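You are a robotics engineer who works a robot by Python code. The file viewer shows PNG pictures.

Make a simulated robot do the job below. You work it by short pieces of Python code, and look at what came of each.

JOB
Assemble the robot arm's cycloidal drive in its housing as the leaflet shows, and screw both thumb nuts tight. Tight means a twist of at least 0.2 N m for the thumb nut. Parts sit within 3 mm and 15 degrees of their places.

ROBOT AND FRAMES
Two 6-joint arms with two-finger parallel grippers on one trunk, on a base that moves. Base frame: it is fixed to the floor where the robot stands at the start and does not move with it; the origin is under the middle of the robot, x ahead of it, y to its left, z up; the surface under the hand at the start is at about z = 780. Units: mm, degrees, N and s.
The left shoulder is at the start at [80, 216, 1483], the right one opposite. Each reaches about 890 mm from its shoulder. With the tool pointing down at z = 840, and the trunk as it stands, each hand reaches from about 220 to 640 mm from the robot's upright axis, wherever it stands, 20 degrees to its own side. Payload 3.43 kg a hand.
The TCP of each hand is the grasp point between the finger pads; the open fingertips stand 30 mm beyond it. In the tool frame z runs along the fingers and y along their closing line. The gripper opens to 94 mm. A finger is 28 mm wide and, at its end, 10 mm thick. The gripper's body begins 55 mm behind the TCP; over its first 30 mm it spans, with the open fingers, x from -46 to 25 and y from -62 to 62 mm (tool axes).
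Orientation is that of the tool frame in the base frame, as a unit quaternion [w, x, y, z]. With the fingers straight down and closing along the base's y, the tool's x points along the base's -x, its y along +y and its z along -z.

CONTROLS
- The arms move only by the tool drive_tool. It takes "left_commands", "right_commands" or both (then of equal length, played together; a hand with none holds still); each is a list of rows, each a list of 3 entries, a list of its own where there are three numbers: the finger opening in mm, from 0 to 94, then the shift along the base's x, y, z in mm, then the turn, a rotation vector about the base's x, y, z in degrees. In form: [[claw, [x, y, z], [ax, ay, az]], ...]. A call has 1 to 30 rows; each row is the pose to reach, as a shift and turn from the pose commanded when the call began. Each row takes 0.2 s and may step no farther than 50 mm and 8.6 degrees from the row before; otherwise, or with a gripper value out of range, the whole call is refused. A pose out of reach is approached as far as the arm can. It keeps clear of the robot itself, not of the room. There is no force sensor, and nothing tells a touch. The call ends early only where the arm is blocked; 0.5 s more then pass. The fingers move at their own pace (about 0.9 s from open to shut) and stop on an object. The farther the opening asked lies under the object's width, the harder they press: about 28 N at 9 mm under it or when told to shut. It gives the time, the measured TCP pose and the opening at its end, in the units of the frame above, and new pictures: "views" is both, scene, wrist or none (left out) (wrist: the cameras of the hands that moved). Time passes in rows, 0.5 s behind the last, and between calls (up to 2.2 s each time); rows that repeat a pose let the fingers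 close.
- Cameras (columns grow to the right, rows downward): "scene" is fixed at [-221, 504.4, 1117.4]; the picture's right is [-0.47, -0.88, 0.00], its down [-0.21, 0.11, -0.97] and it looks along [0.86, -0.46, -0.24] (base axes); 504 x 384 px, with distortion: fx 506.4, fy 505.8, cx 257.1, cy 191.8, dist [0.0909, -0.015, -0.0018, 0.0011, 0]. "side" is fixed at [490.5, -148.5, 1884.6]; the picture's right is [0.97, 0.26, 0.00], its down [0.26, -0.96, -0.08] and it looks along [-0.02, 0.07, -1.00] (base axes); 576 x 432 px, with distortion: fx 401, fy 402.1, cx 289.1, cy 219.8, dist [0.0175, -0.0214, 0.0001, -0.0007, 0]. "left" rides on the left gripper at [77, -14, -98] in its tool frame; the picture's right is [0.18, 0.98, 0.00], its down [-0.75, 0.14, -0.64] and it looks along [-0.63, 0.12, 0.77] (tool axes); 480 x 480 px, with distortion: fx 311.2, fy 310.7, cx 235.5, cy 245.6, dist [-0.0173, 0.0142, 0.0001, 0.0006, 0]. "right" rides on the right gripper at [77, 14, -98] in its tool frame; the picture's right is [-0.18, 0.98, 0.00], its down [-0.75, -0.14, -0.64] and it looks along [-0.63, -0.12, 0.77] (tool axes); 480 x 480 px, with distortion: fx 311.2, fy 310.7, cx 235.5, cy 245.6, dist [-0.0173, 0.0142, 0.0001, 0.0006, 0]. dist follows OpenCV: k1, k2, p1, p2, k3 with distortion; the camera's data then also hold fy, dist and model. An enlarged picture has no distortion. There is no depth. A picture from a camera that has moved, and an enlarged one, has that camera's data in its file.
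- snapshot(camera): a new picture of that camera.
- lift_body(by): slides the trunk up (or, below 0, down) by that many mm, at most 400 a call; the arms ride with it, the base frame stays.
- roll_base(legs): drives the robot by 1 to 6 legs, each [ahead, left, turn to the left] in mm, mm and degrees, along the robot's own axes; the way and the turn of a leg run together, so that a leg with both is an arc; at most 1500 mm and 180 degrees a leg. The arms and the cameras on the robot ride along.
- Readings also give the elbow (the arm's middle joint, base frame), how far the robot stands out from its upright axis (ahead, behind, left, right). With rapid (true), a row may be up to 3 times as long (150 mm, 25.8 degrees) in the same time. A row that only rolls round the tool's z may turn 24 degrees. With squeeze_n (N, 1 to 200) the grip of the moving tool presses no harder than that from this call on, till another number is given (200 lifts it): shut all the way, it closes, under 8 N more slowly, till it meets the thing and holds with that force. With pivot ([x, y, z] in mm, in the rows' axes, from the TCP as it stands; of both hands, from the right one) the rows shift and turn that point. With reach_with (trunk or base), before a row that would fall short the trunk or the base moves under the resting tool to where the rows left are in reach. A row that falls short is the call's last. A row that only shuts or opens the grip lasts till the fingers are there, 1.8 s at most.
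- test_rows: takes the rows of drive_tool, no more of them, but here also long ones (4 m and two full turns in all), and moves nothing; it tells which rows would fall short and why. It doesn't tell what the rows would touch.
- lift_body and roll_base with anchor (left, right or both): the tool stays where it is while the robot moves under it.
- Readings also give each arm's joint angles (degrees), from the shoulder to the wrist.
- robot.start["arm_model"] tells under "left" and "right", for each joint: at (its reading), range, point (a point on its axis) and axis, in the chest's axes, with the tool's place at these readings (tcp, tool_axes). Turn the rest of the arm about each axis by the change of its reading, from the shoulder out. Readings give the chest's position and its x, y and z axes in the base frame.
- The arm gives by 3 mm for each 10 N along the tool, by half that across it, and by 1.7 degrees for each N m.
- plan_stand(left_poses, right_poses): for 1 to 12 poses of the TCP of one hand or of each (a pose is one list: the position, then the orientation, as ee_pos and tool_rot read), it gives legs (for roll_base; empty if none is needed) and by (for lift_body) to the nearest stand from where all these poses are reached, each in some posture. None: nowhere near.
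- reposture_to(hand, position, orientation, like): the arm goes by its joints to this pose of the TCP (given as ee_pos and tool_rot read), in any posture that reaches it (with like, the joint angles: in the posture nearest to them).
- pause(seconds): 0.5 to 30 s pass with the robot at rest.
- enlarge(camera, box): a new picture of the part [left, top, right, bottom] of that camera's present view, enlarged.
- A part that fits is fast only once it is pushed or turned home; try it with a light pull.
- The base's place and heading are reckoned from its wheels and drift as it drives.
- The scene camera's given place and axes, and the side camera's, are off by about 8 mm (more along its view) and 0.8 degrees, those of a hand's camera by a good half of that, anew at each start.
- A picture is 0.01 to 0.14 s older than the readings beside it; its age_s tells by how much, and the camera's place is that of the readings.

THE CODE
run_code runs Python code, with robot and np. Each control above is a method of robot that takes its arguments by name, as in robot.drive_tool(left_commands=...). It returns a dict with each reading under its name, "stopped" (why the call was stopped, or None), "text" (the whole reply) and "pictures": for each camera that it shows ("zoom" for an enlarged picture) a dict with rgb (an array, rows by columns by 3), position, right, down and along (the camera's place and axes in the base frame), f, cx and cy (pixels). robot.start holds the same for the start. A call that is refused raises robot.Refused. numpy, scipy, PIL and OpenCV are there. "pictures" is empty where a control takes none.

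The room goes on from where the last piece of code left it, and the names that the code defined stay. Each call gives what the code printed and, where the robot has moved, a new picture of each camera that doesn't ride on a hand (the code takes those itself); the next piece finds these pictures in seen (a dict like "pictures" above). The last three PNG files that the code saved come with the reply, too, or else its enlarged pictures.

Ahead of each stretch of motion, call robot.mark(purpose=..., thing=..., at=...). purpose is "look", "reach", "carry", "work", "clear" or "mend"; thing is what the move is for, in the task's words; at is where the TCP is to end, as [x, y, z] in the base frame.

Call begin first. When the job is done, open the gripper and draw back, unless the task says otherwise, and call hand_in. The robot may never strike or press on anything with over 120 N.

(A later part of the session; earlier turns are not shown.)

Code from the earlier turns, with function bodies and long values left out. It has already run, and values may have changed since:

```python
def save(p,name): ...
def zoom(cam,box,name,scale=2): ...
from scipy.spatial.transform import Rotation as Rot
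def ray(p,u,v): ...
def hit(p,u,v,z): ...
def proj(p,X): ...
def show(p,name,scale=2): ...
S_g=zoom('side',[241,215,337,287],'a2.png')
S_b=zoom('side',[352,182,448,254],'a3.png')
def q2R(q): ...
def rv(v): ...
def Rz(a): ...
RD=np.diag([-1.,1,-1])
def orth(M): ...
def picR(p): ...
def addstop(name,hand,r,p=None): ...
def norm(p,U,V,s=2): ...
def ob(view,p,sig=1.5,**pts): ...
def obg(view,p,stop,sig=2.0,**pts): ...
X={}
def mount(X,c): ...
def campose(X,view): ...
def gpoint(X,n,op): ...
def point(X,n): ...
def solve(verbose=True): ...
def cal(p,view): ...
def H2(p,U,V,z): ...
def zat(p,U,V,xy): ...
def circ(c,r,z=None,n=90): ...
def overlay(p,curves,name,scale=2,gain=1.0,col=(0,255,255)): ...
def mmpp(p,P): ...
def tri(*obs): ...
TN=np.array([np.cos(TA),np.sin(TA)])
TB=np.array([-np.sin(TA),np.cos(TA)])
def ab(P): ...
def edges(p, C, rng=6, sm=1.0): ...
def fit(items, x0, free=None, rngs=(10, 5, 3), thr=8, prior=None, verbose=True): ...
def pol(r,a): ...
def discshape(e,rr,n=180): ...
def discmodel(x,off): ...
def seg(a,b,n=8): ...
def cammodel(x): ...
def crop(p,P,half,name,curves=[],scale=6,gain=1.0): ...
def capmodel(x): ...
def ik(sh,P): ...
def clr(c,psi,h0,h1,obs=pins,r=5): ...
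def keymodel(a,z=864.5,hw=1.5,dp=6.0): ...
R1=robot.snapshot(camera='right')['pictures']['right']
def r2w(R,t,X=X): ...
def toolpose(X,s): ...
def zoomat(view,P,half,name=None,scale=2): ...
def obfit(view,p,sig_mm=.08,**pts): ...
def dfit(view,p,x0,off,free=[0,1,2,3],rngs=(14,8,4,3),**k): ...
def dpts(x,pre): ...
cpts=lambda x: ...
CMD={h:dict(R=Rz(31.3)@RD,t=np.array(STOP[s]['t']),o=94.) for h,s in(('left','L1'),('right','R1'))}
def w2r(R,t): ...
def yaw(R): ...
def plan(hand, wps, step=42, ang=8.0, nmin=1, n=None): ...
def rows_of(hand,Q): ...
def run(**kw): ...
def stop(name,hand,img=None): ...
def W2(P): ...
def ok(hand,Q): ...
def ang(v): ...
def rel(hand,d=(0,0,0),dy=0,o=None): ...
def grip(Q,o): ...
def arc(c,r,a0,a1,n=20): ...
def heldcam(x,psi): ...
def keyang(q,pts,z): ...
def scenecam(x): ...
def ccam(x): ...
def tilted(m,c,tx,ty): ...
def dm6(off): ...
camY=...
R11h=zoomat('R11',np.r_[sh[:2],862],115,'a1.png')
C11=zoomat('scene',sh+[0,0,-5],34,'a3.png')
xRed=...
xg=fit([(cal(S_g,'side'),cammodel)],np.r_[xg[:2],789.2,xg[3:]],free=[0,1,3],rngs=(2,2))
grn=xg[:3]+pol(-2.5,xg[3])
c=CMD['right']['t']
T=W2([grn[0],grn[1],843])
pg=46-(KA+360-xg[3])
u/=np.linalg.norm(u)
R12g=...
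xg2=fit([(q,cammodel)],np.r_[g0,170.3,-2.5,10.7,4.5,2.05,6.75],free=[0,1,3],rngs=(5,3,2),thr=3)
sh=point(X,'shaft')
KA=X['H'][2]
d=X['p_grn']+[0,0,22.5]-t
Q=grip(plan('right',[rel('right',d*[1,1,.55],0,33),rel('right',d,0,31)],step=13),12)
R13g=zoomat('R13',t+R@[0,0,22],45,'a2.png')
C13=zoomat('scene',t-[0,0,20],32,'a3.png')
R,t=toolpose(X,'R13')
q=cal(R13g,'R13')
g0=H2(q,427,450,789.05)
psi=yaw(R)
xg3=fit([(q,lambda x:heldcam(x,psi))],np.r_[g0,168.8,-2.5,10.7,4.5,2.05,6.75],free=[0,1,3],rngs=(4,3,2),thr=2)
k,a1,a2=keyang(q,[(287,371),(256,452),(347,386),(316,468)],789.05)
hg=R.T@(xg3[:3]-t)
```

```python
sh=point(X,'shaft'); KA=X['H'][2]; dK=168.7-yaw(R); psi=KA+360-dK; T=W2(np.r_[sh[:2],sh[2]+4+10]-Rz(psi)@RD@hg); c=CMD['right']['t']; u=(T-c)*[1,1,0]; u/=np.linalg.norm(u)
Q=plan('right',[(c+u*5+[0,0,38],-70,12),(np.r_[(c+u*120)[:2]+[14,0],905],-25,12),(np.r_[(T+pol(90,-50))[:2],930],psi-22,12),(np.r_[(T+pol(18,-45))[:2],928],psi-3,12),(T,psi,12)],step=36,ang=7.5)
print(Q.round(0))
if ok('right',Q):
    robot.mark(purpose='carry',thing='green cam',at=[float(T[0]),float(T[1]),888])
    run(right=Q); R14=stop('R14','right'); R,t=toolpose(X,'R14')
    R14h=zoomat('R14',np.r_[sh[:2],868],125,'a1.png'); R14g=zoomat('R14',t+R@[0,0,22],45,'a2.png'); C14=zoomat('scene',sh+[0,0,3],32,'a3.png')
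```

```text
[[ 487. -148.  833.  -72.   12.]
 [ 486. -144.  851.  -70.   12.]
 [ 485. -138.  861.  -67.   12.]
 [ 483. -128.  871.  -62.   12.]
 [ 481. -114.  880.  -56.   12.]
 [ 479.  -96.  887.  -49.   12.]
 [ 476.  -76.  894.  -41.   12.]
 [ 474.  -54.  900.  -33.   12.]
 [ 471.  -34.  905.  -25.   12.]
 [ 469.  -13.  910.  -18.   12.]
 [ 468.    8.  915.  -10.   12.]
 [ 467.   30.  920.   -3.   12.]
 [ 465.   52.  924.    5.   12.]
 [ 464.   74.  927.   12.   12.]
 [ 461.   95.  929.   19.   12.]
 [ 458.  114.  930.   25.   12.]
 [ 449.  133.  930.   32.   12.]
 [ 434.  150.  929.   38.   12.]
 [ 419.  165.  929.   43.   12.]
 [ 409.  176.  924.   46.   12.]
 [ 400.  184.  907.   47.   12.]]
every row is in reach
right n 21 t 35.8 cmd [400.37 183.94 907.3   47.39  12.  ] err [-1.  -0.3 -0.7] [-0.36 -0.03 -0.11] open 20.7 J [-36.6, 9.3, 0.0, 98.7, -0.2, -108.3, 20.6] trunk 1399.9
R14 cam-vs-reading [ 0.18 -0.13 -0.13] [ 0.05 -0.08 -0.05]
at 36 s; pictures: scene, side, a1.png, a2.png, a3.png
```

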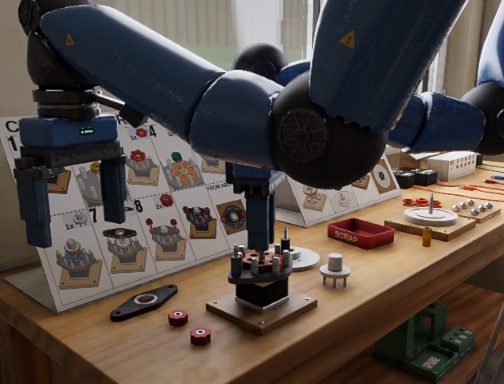

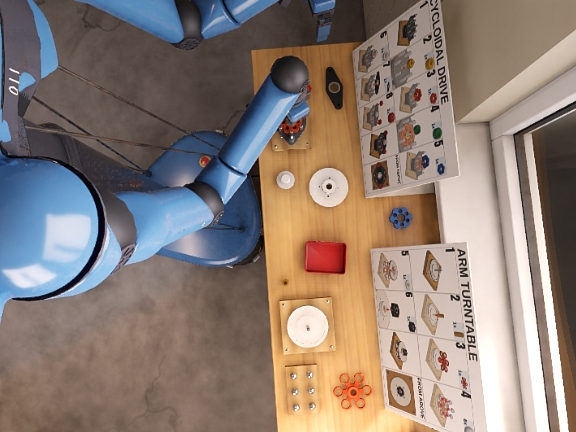

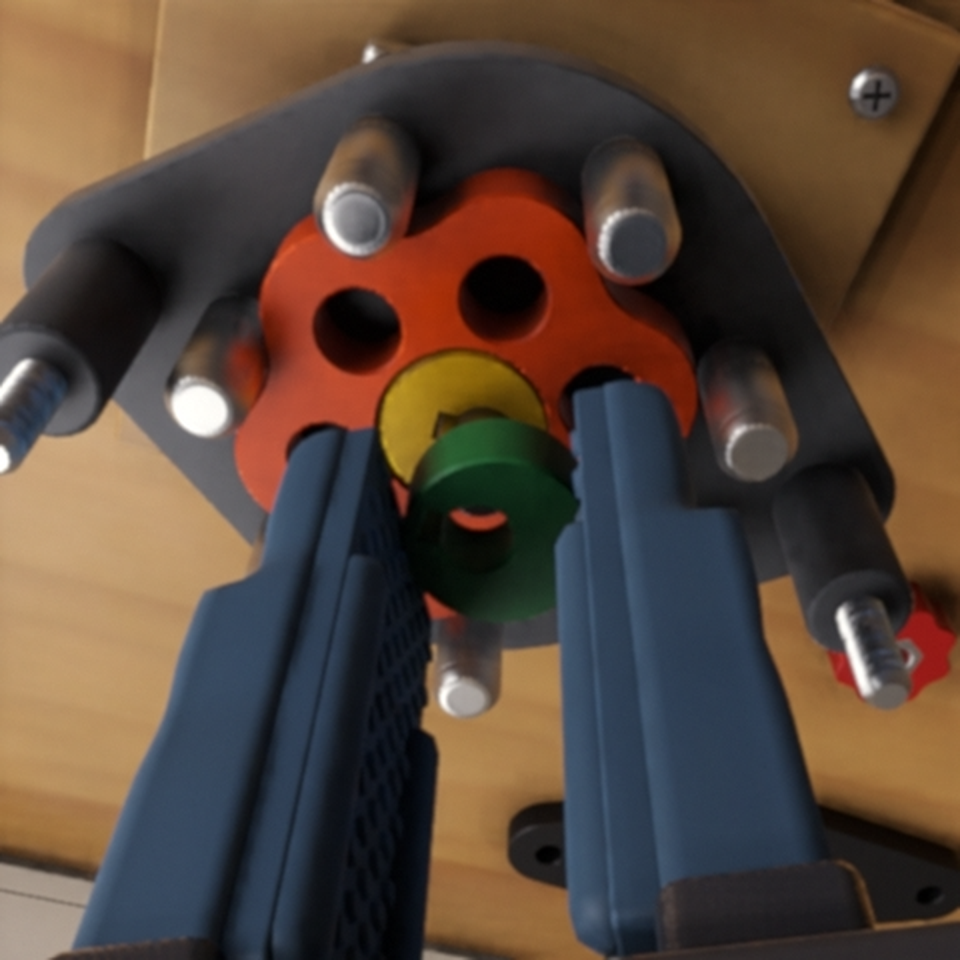

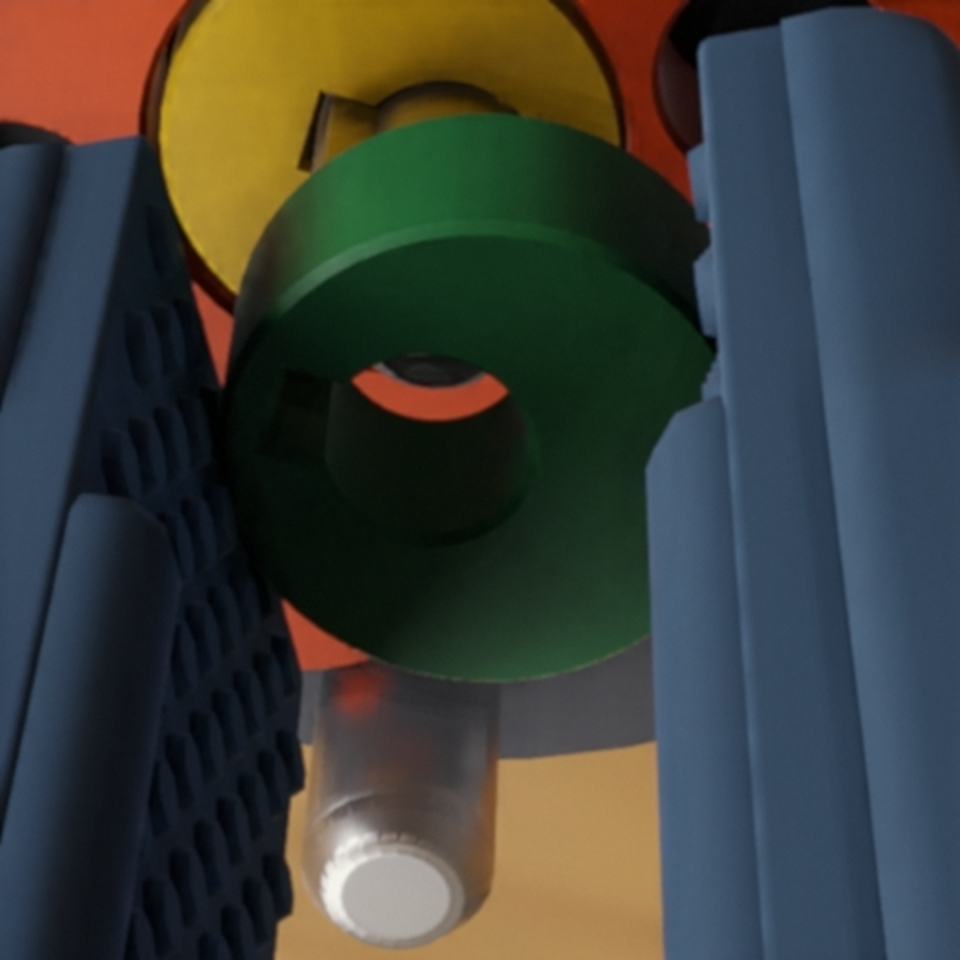

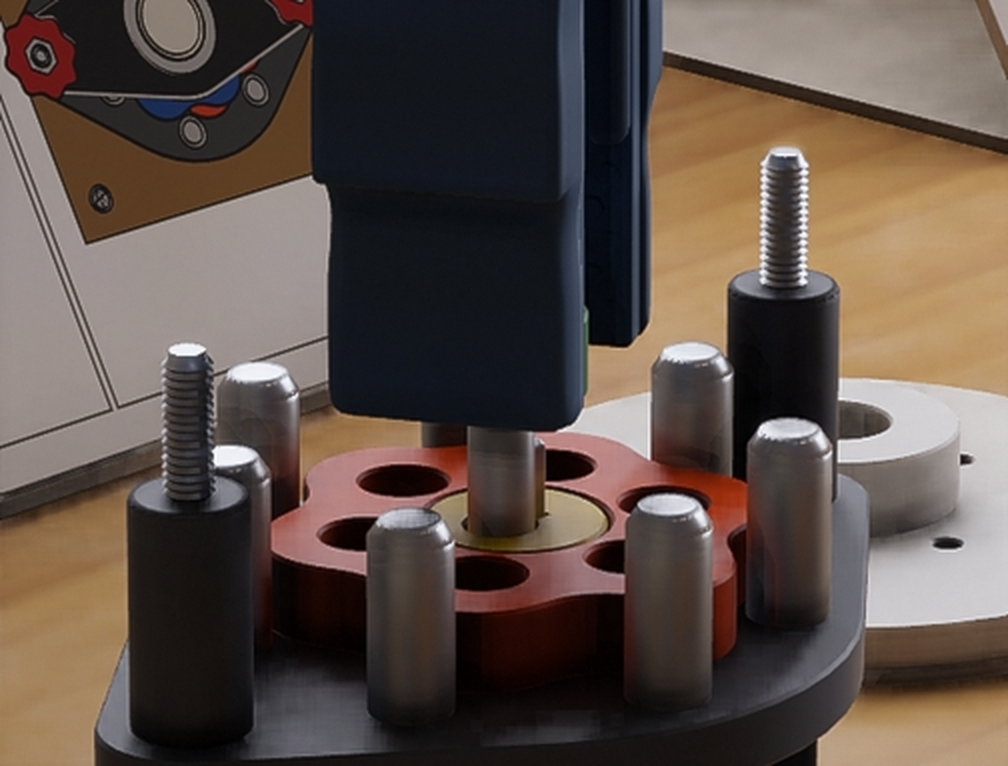

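```python
ob('R14',R14h,P6=(354,217),P5=(634,244),P0=(201,406),P4=(756,452),stA=(887,694),s1=(876,95)); ob('R14',R14g,3,P2=(396,895)); ob('R14',R14h,2.5,capB=(547,854),capA=(931,895))
solve(False); sh=point(X,'shaft'); KA=X['H'][2]; R,t=toolpose(X,'R14'); print(X['H'].round(2),X['s_R14'].round(2),t,yaw(R))
q=cal(R14g,'R14'); psi=yaw(R)
x14=fit([(q,lambda x:heldcam(x,psi)[:2])],np.r_[t+R@hg,psi+dK,-2.5,10.62,4.5,2.05,6.75],free=[0,1],rngs=(3,2),thr=2)
print('pred',t+R@hg-sh,'fit',x14[:3]-sh,'key',psi+dK-360-KA)
overlay(q,heldcam(x14,psi)+[circ(sh-[0,0,2],4)]+keymodel(KA)[:0],'a1.png',gain=2.2)
for n in('P0','P2','P6'): print(n,point(X,n))
print('clear',clr(pol(-2.5,KA),psi,11,23.5))
```

```text
rms 0.47 []
[402.18 181.27 -70.79  33.98 868.17  50.96 889.59 870.1 ] [-0.09  0.22 -0.72 -0.02 -0.01 -0.05] [400.36447509 183.44225501 905.81837172] 47.21704017517543
fit [401.12 180.98 882.6  289.03  -2.5   10.62   4.5    2.05   6.75] n 39 med 0.23 inl 0.82
pred [-1.0027446  -0.27881776 12.50515495] fit [-1.06937099 -0.29159134 12.50515495] key -0.18222960653443465
P0 [413.36737711 149.18414864 868.17033276]
P2 [430.98159773 199.31731431 868.17033276]
P6 [384.06794333 152.52328538 868.17033276]
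clear 3.2675989338346447
at 36 s; pictures: a1.png
```

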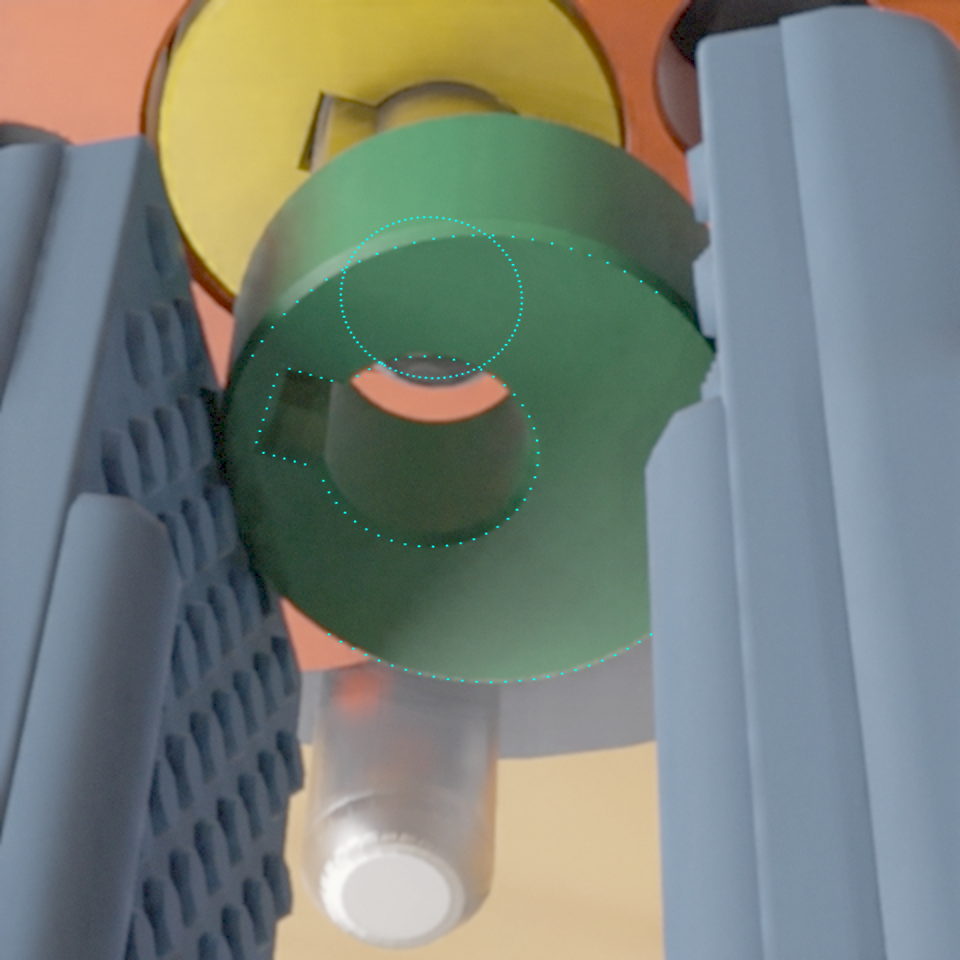

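```python
e=(sh-x14[:3])*[1,1,0]
Q=plan('right',[rel('right',e+[0,0,-1.8],.15),rel('right',e+[0,0,-11.5],.15)],step=3.0)
run(right=Q); R15=stop('R15','right'); R,t=toolpose(X,'R15')
R15g=zoomat('R15',t+R@[0,0,22],45); C15=zoomat('scene',sh+[0,0,3],32,'a3.png'); R15h=zoomat('R15',np.r_[sh[:2],868],135,'a1.png')
overlay(cal(R15g,'R15'),[],'a2.png',gain=2)
```

```text
right n 4 t 36.8 cmd [401.44 184.23 895.8   47.54  12.  ] err [-0.8  0.9 -0.2] [-0.26  0.01  0.1 ] open 20.7 J [-36.4, 9.3, 0.0, 97.0, -0.1, -106.6, 20.0] trunk 1399.9
R15 cam-vs-reading [-0.22 -0.36  0.19] [-0.02 -0.12  0.06]
at 37 s; pictures: scene, side, a3.png, a1.png, a2.png
```

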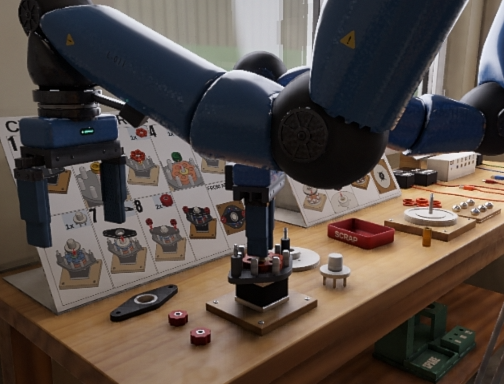

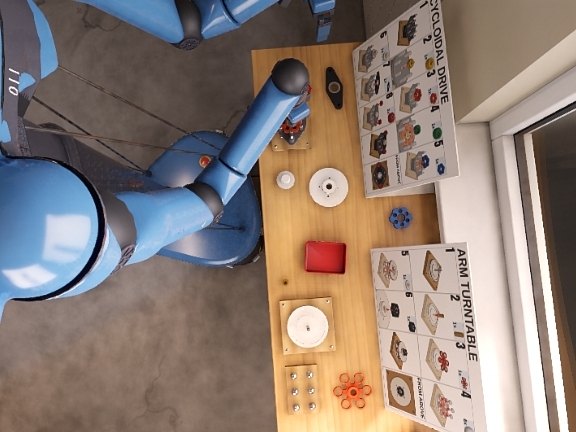

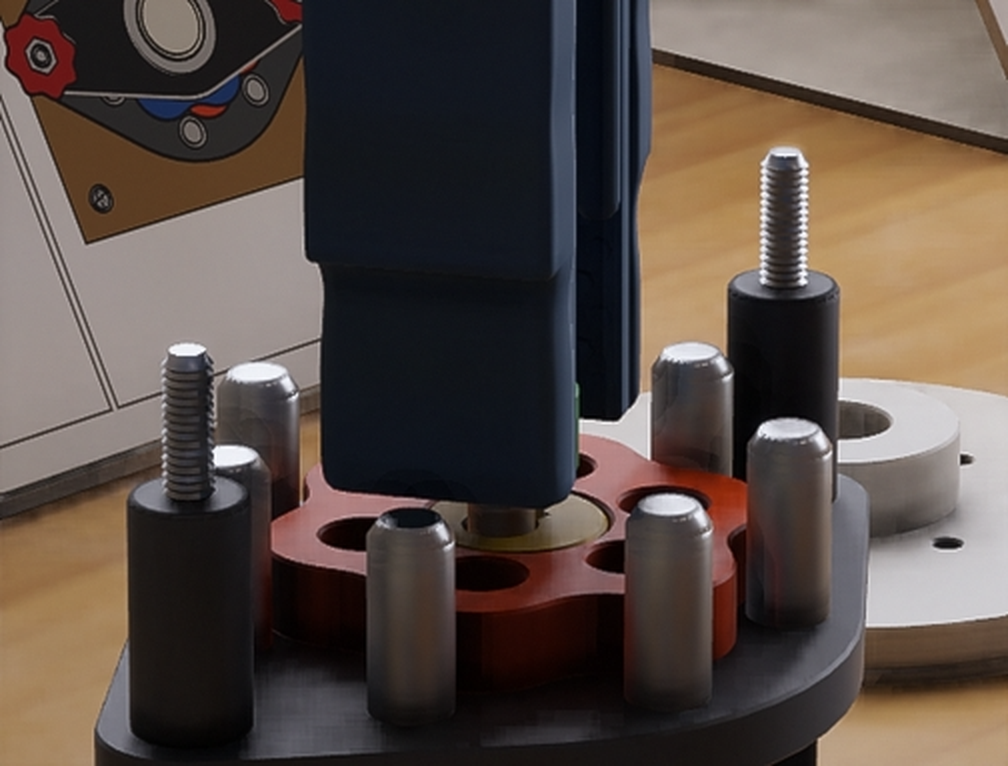

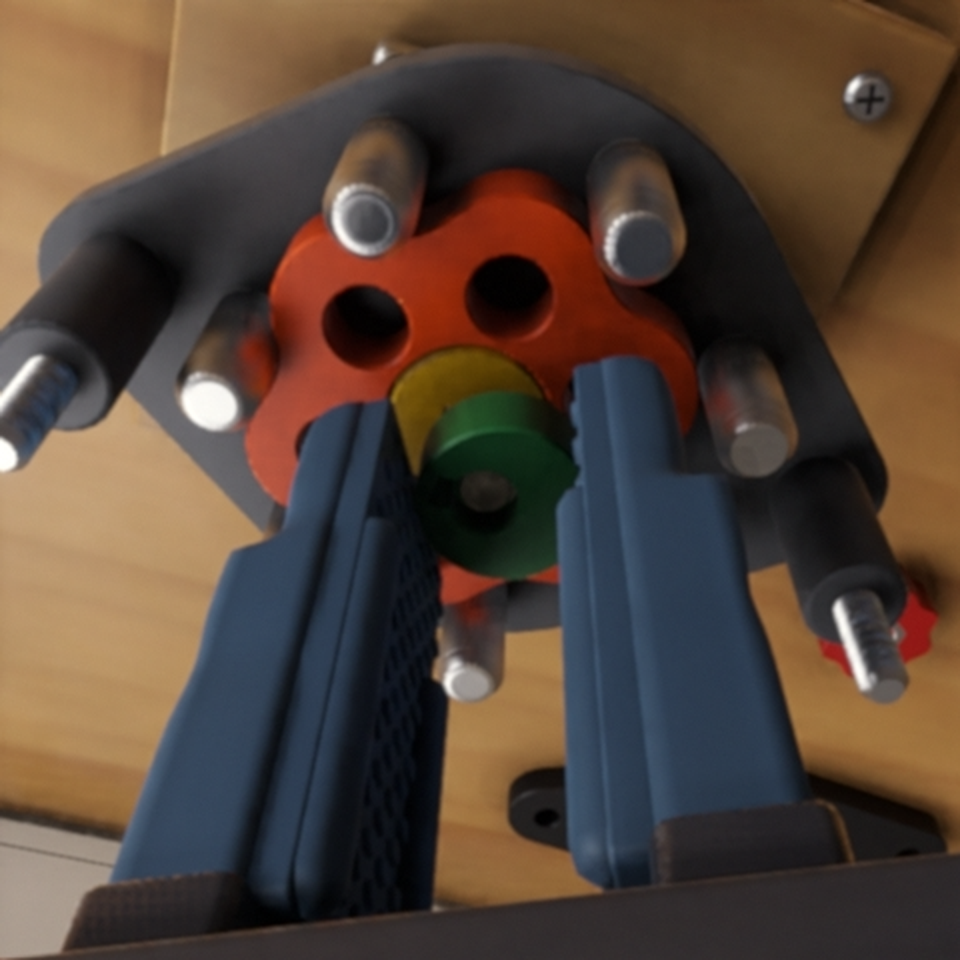

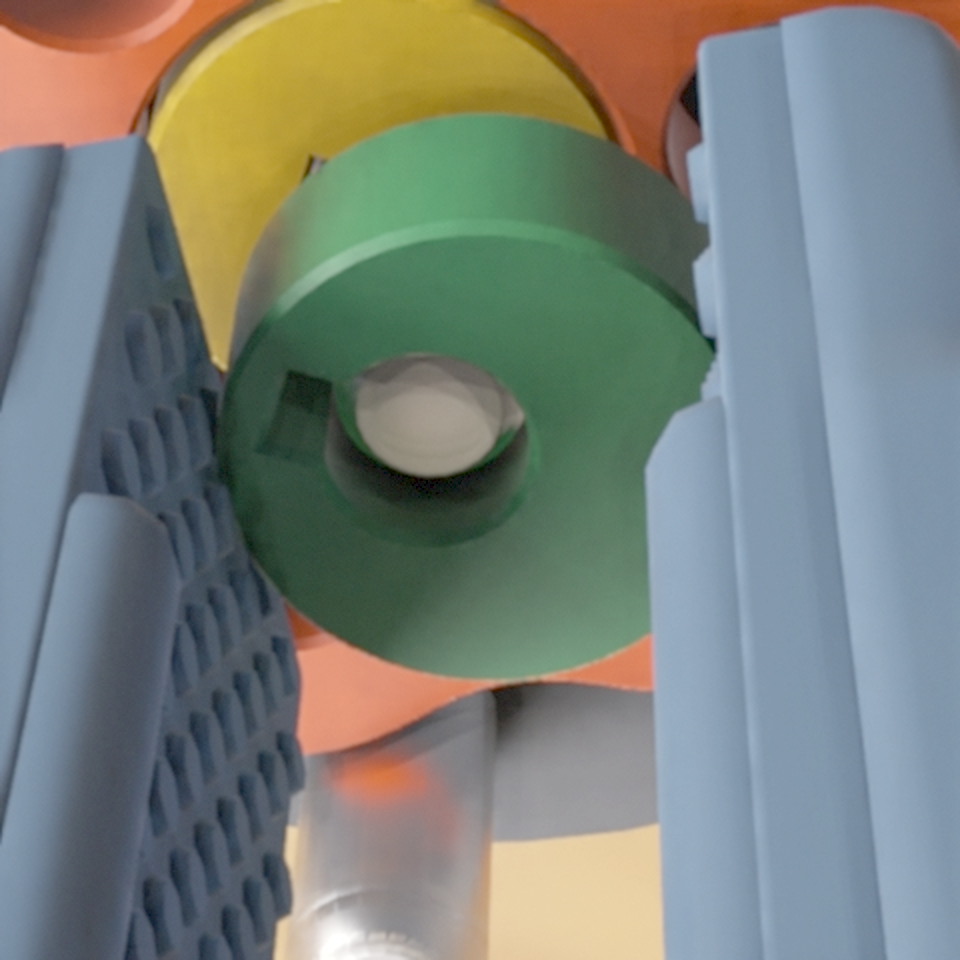

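```python
ob('R15',R15h,P6=(362,218),P5=(640,247),P0=(210,402),P4=(757,449),stA=(885,688),s1=(869,99),P2=(466,681)); ob('R15',R15h,2.5,capB=(546,817))
solve(False); sh=point(X,'shaft'); KA=X['H'][2]; R,t=toolpose(X,'R15'); print(X['H'].round(2),X['s_R15'].round(2),t,yaw(R),np.degrees(Rot.from_matrix(R@(Rz(yaw(R))@RD).T).as_rotvec()))
R_,t_=toolpose(X,'R14'); print(t_,t-t_)
print('hole',t+R@hg-sh)
q=cal(R15g,'R15'); psi=yaw(R)
x15=fit([(q,lambda x:heldcam(x,psi)[:2])],np.r_[t+R@hg,psi+dK,-2.5,10.62,4.5,2.05,6.75],free=[0,1],rngs=(3,2),thr=2)
overlay(q,heldcam(x15,psi)+[circ(sh,2.6)]+keymodel(KA,864.3)[:3],'a1.png',gain=2.4)
q=cal(R14g,'R14'); k=[H2(q,*u,855.05) for u in[(322,92),(298,166)]]; print('yellow keyway',ang(k[1]-k[0])+90,ang((k[0]+k[1])/2-sh))
crop(q,np.r_[(sh+pol(5,KA))[:2],855],60,'a2.png',[],7,1.8)
Cz=zoom('scene',[220,225,304,289],'a3.png'); crop(cal(Cz,'scene'),sh-[0,0,8],70,'a3.png',[],6,2)
```

```text
rms 0.48 []
[402.21 181.3  -70.78  33.99 868.14  50.97 889.53 870.07] [ 0.23 -0.24  0.38  0.   -0.    0.01] [401.75280435 184.36223222 896.07071816] 47.69587666187485 [-0.26451815 -0.04741456  0.00030447]
[400.40469357 183.47936874 905.75198228] [ 1.34811078  0.88286349 -9.68126413]
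hole [0.3688433  0.65662918 2.78119572]
fit [402.5  181.91 872.85 289.51  -2.5   10.62   4.5    2.05   6.75] n 47 med 0.46 inl 0.96
yellow keyway 107.7697505784236 -67.96540083196913
at 37 s; pictures: a1.png, a2.png, a3.png
```

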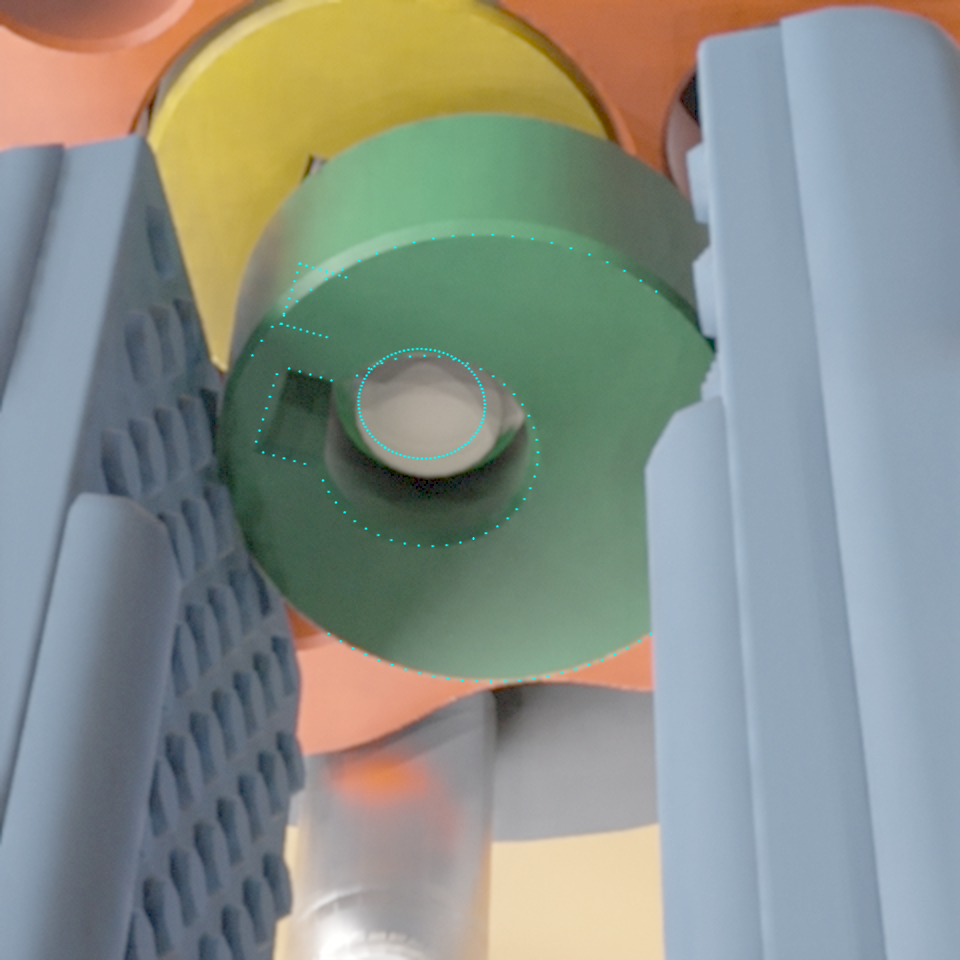

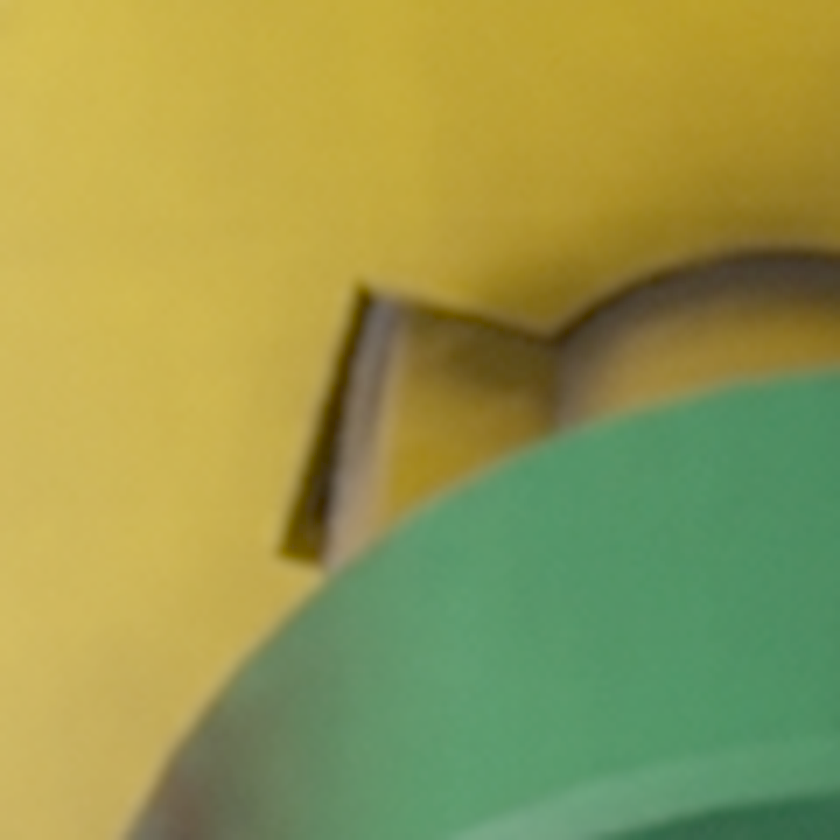

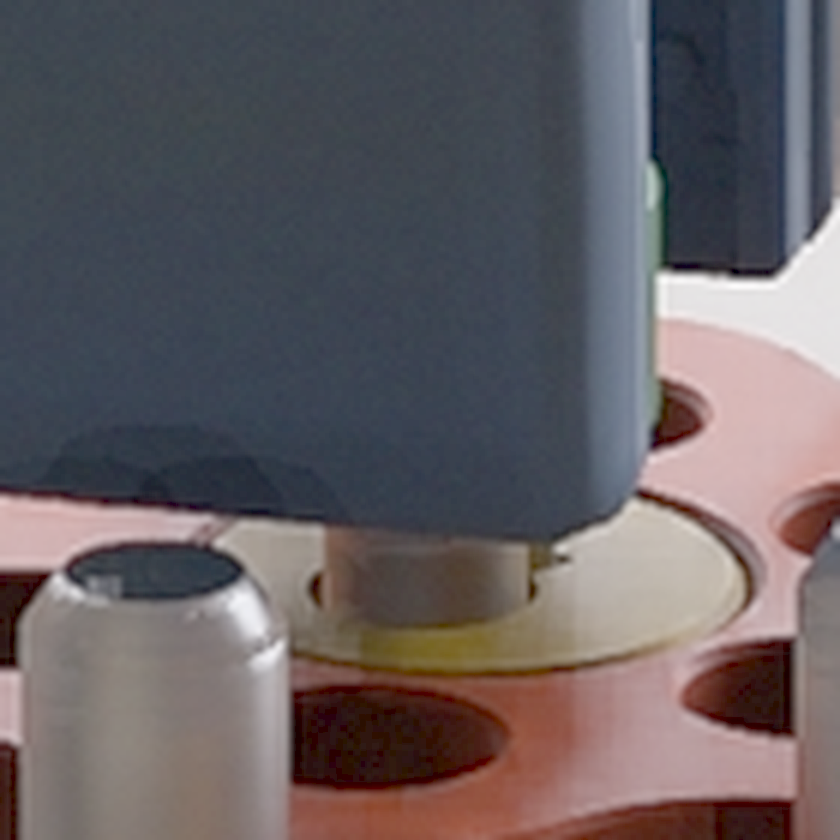

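```python
Q=plan('right',[rel('right',[-.1,-.2,-7.9])],step=3.0)
run(right=Q); R16=stop('R16','right'); R,t=toolpose(X,'R16')
R16g=zoomat('R16',t+R@[0,0,22],45); C16=zoomat('scene',sh+[0,0,3],32,'a3.png'); R16h=zoomat('R16',np.r_[sh[:2],868],140,'a1.png')
overlay(cal(R16g,'R16'),[],'a2.png',gain=2)
```

```text
right n 3 t 37.6 cmd [401.34 184.03 887.9   47.54  12.  ] err [-0.   0.2  1.7] [-0.2   0.16  0.1 ] open 20.7 J [-36.3, 9.1, 0.0, 96.0, 0.0, -105.3, 19.9] trunk 1398.9
R16 cam-vs-reading [-0.18  0.14 -1.28] [-0.01 -0.16  0.15]
at 38 s; pictures: scene, side, a3.png, a1.png, a2.png
```

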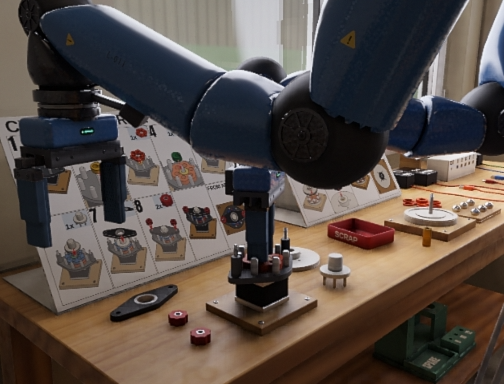

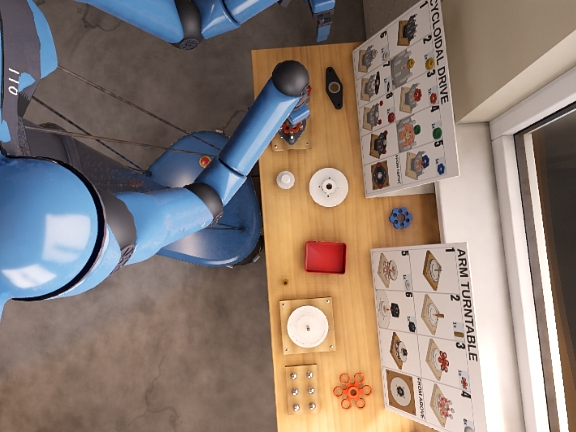

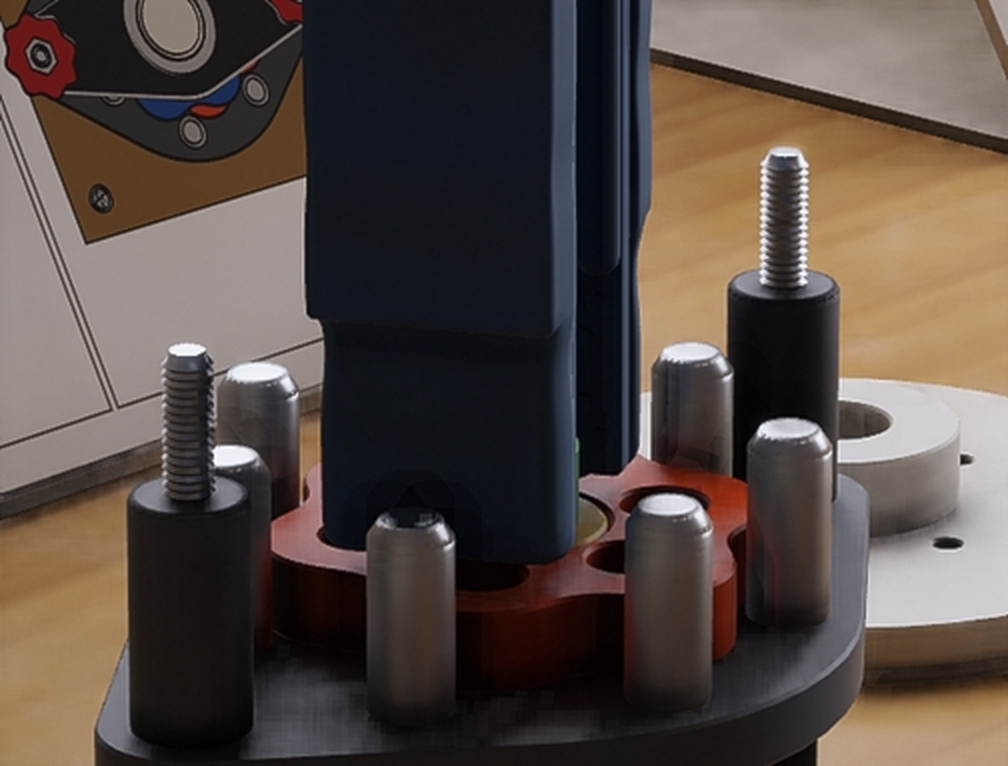

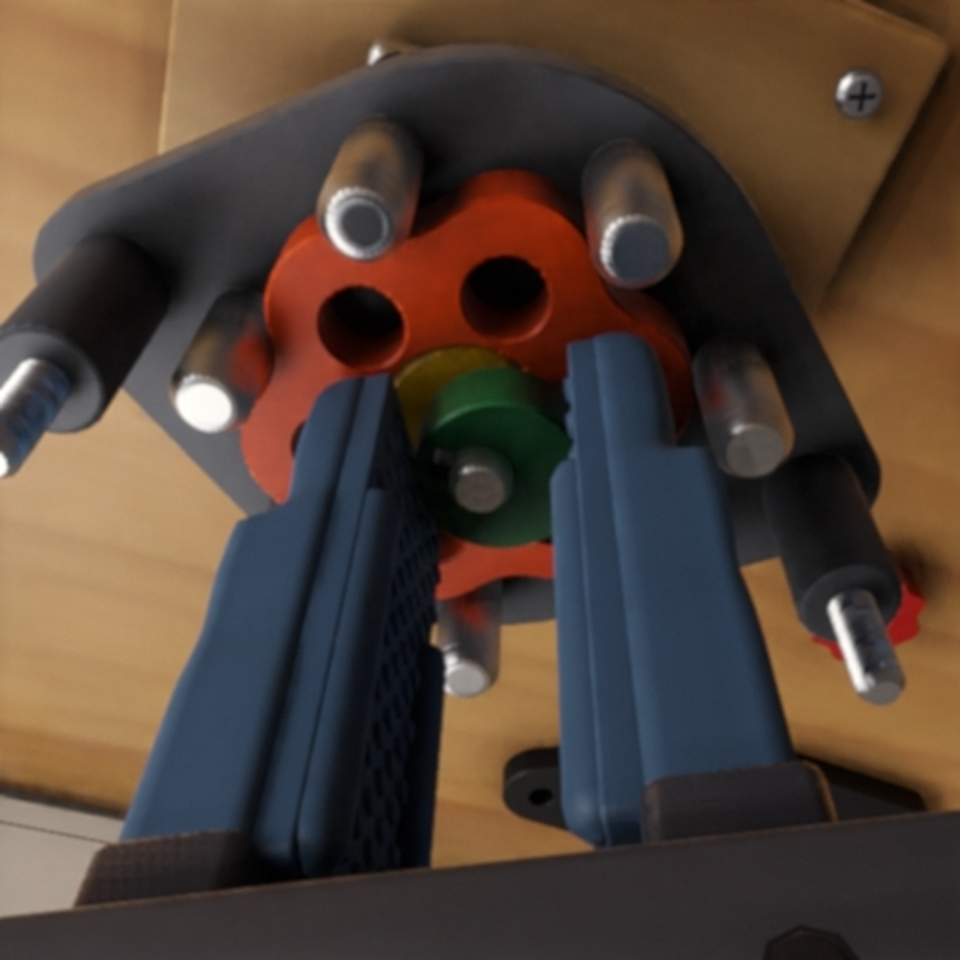

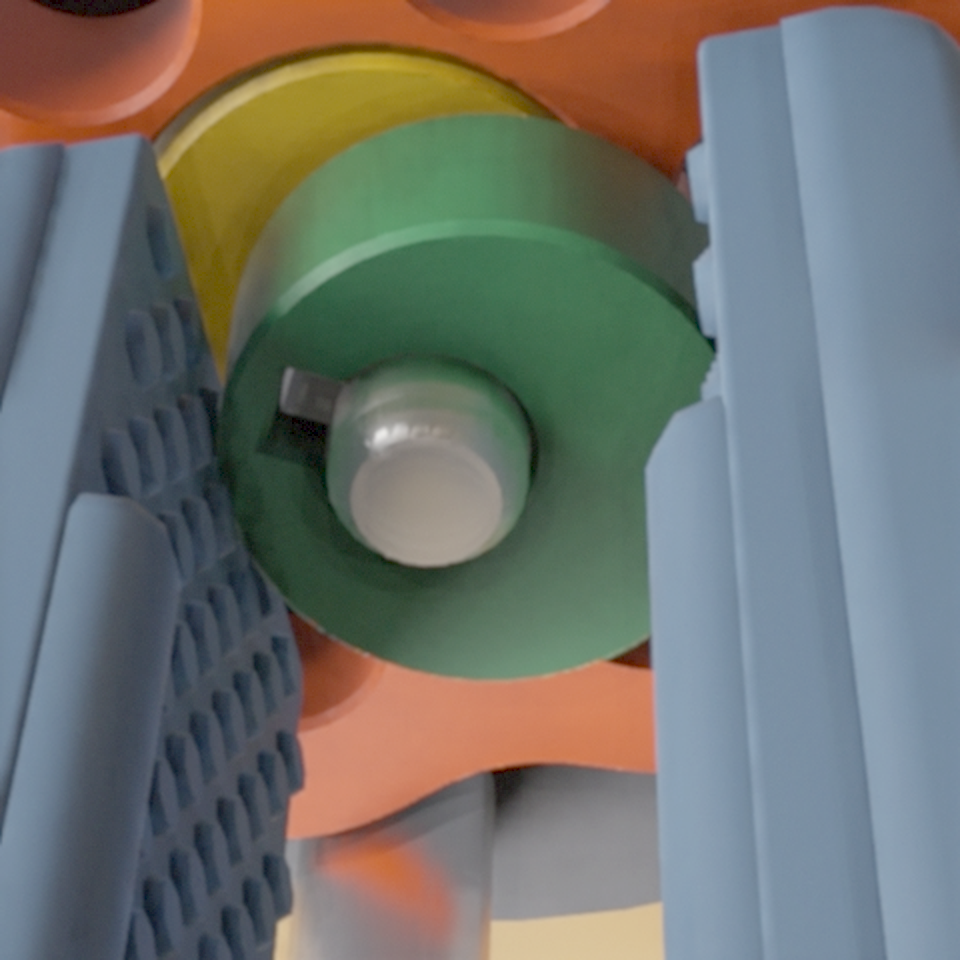

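```python
robot.mark(purpose='clear',thing='green cam',at=[401,184,928])
run(right=np.array([np.r_[CMD['right']['t'],CMD['right']['yaw'],25.5]]))
R17=stop('R17','right'); R,t=toolpose(X,'R17'); R17g=zoomat('R17',t+R@[0,0,22],45); R17h=zoomat('R17',np.r_[sh[:2],868],140,'a1.png')
# window sill: front edge seen from the side camera and from the right hand
o,d=ray(cal(S_b,'side'),1028/2,400/2); R_,t_=campose(X,'R1')
for V in(512,552):
    e=R_@np.r_[norm(R1,400,V),1]; A=np.array([[d[:2]@TN,-e[:2]@TN],[d[2],-e[2]]]); s=np.linalg.solve(A,[(t_-o)[:2]@TN,(t_-o)[2]]); print('sill',ab(o+s[0]*d))
blue=(X['p_bl0']+X['p_bl1']+X['p_bl2'])/3; BA=ang(X['p_bl0']-blue); print(blue,BA,ab(blue))
def AB(a,b,z): return W2(np.r_[a*TN+b*TB,z])
c=CMD['right']['t']; T=W2(np.r_[blue[:2],840])
Q=plan('right',[(c+[0,0,28],47.5,25.5),(np.r_[(c+pol(25,-35))[:2],931],46,29),(AB(535,-130,905),32,52),(AB(600,-228,872),23,64),(AB(660,-235,853),BA,66),(T,BA,66)],step=34)
print([np.r_[ab(q[:3]),q[3:].round()].tolist() for q in Q]); ok('right',Q)
```

```text
right n 1 t 38.6 cmd [401.34 184.03 887.9   47.54  25.5 ] err [-0.4  0.3  0.4] [-0.2   0.16  0.1 ] open 25.9 J [-36.2, 9.1, 0.0, 95.9, 0.0, -105.2, 19.8] trunk 1399.5
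R17 cam-vs-reading [-0.57 -0.12 -0.  ] [-0.   -0.13  0.07]
sill [ 799.  -239.3  853.8]
sill [ 783.4 -242.1  895.5]
[759.51843469  17.61466202 789.42572839] 21.988752585655387 [ 722.7 -234.4  789.4]
[[439.6, 41.0, 909.8, 48.0, 26.0], [447.0, 31.0, 927.6, 47.0, 27.0], [462.8, 6.8, 930.5, 45.0, 31.0], [478.1, -20.9, 927.6, 42.0, 36.0], [494.1, -52.9, 922.2, 39.0, 41.0], [511.1, -87.2, 914.9, 36.0, 46.0], [529.4, -121.4, 906.9, 33.0, 51.0], [547.9, -156.5, 898.3, 29.0, 55.0], [565.5, -193.4, 887.8, 26.0, 60.0], [587.1, -220.7, 876.7, 24.0, 63.0], [616.0, -231.3, 866.1, 23.0, 65.0], [648.3, -233.8, 855.9, 22.0, 66.0], [676.9, -235.1, 848.7, 22.0, 66.0], [701.6, -234.9, 843.5, 22.0, 66.0], [721.8, -233.8, 840.0, 22.0, 66.0]]
every row is in reach
at 39 s; pictures: scene, side, a1.png
```

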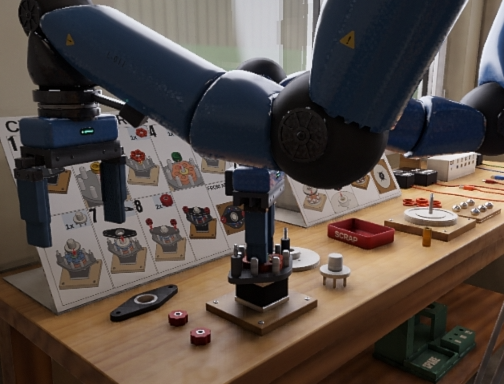

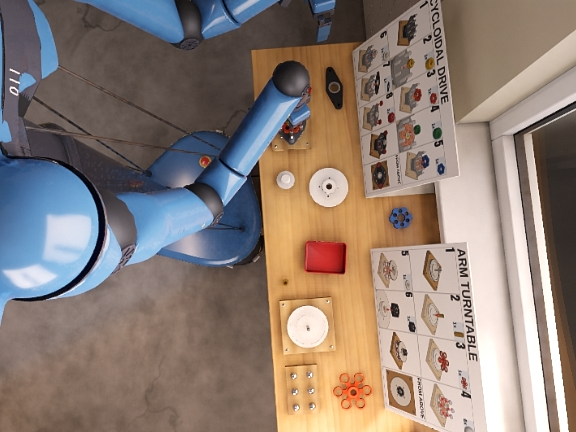

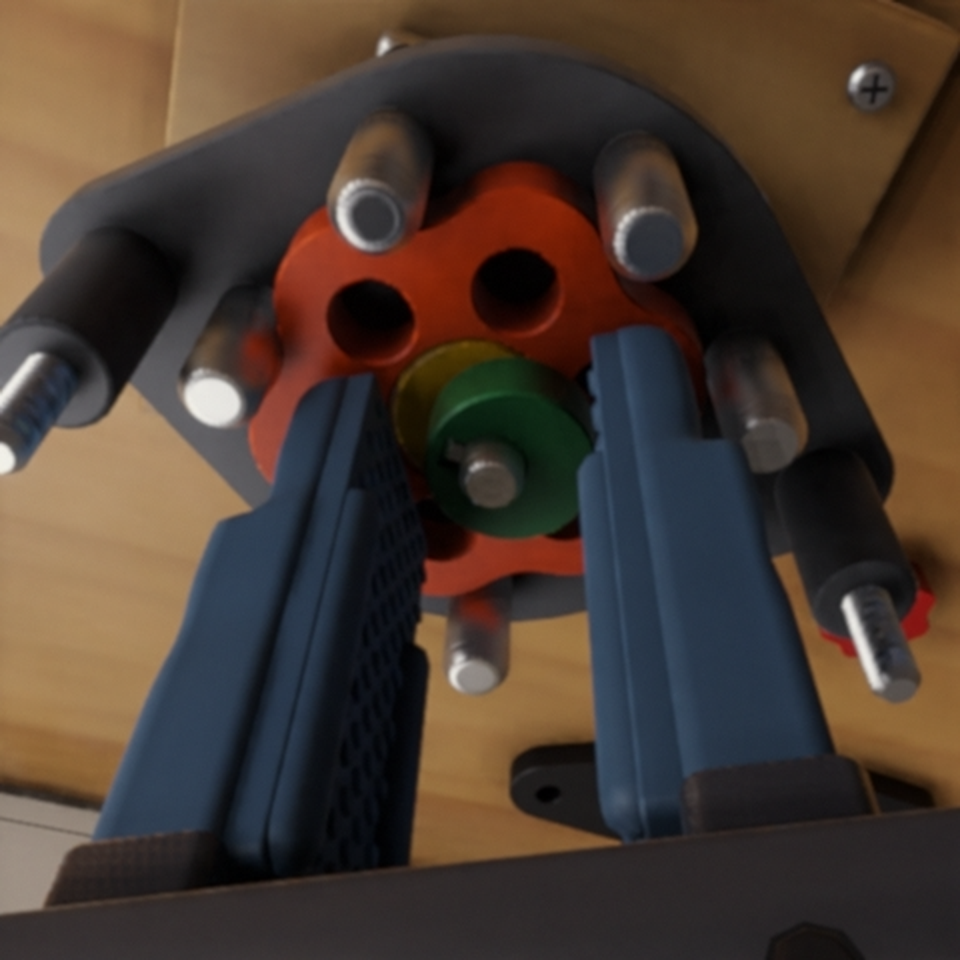

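```python
robot.mark(purpose='reach',thing='blue disc',at=[float(T[0]),float(T[1]),816])
run(right=Q); R18=stop('R18','right','a1.png'); R18b=zoomat('R18',blue,80)
xb2=dfit('R18',R18b,np.r_[blue,BA],30); overlay(cal(R18b,'R18'),discmodel(xb2,30),'a2.png')
S18=zoomat('side',sh,36,'a3.png'); C18=zoomat('scene',sh+[0,0,-8],32)
obfit('R18',R18b,**dpts(xb2,'bl')); ob('R17',R17h,P6=(369,213),P5=(649,241),P0=(214,397),P4=(766,444),stA=(896,686),s1=(874,88),P2=(475,674))
solve(False); R,t=toolpose(X,'R18'); blue=(X['p_bl0']+X['p_bl1']+X['p_bl2'])/3; print(t,yaw(R),R.T@(blue-t))
```

```text
right n 15 t 42.2 cmd [758.46  17.88 840.    21.99  66.  ] err [ 0.  -0.3 -2.3] [-0.09 -0.13  0.16] open 65.6 J [8.9, 37.2, 0.0, 42.9, -0.1, -80.1, 0.4] trunk 1399.5
R18 cam-vs-reading [-0.19 -1.78 -2.03] [-0.06  0.05 -0.14]
fit [759.71  17.35 789.01  22.04   2.47   5.76  11.55  18.45   5.5 ] n 413 med 0.63 inl 0.71
rms 0.48 []
[759.42793099  16.71717704 836.85063619] 22.06873354907861 [-0.42056011  0.88883178 47.46136159]
at 42 s; pictures: scene, side, a1.png, a2.png, a3.png
```

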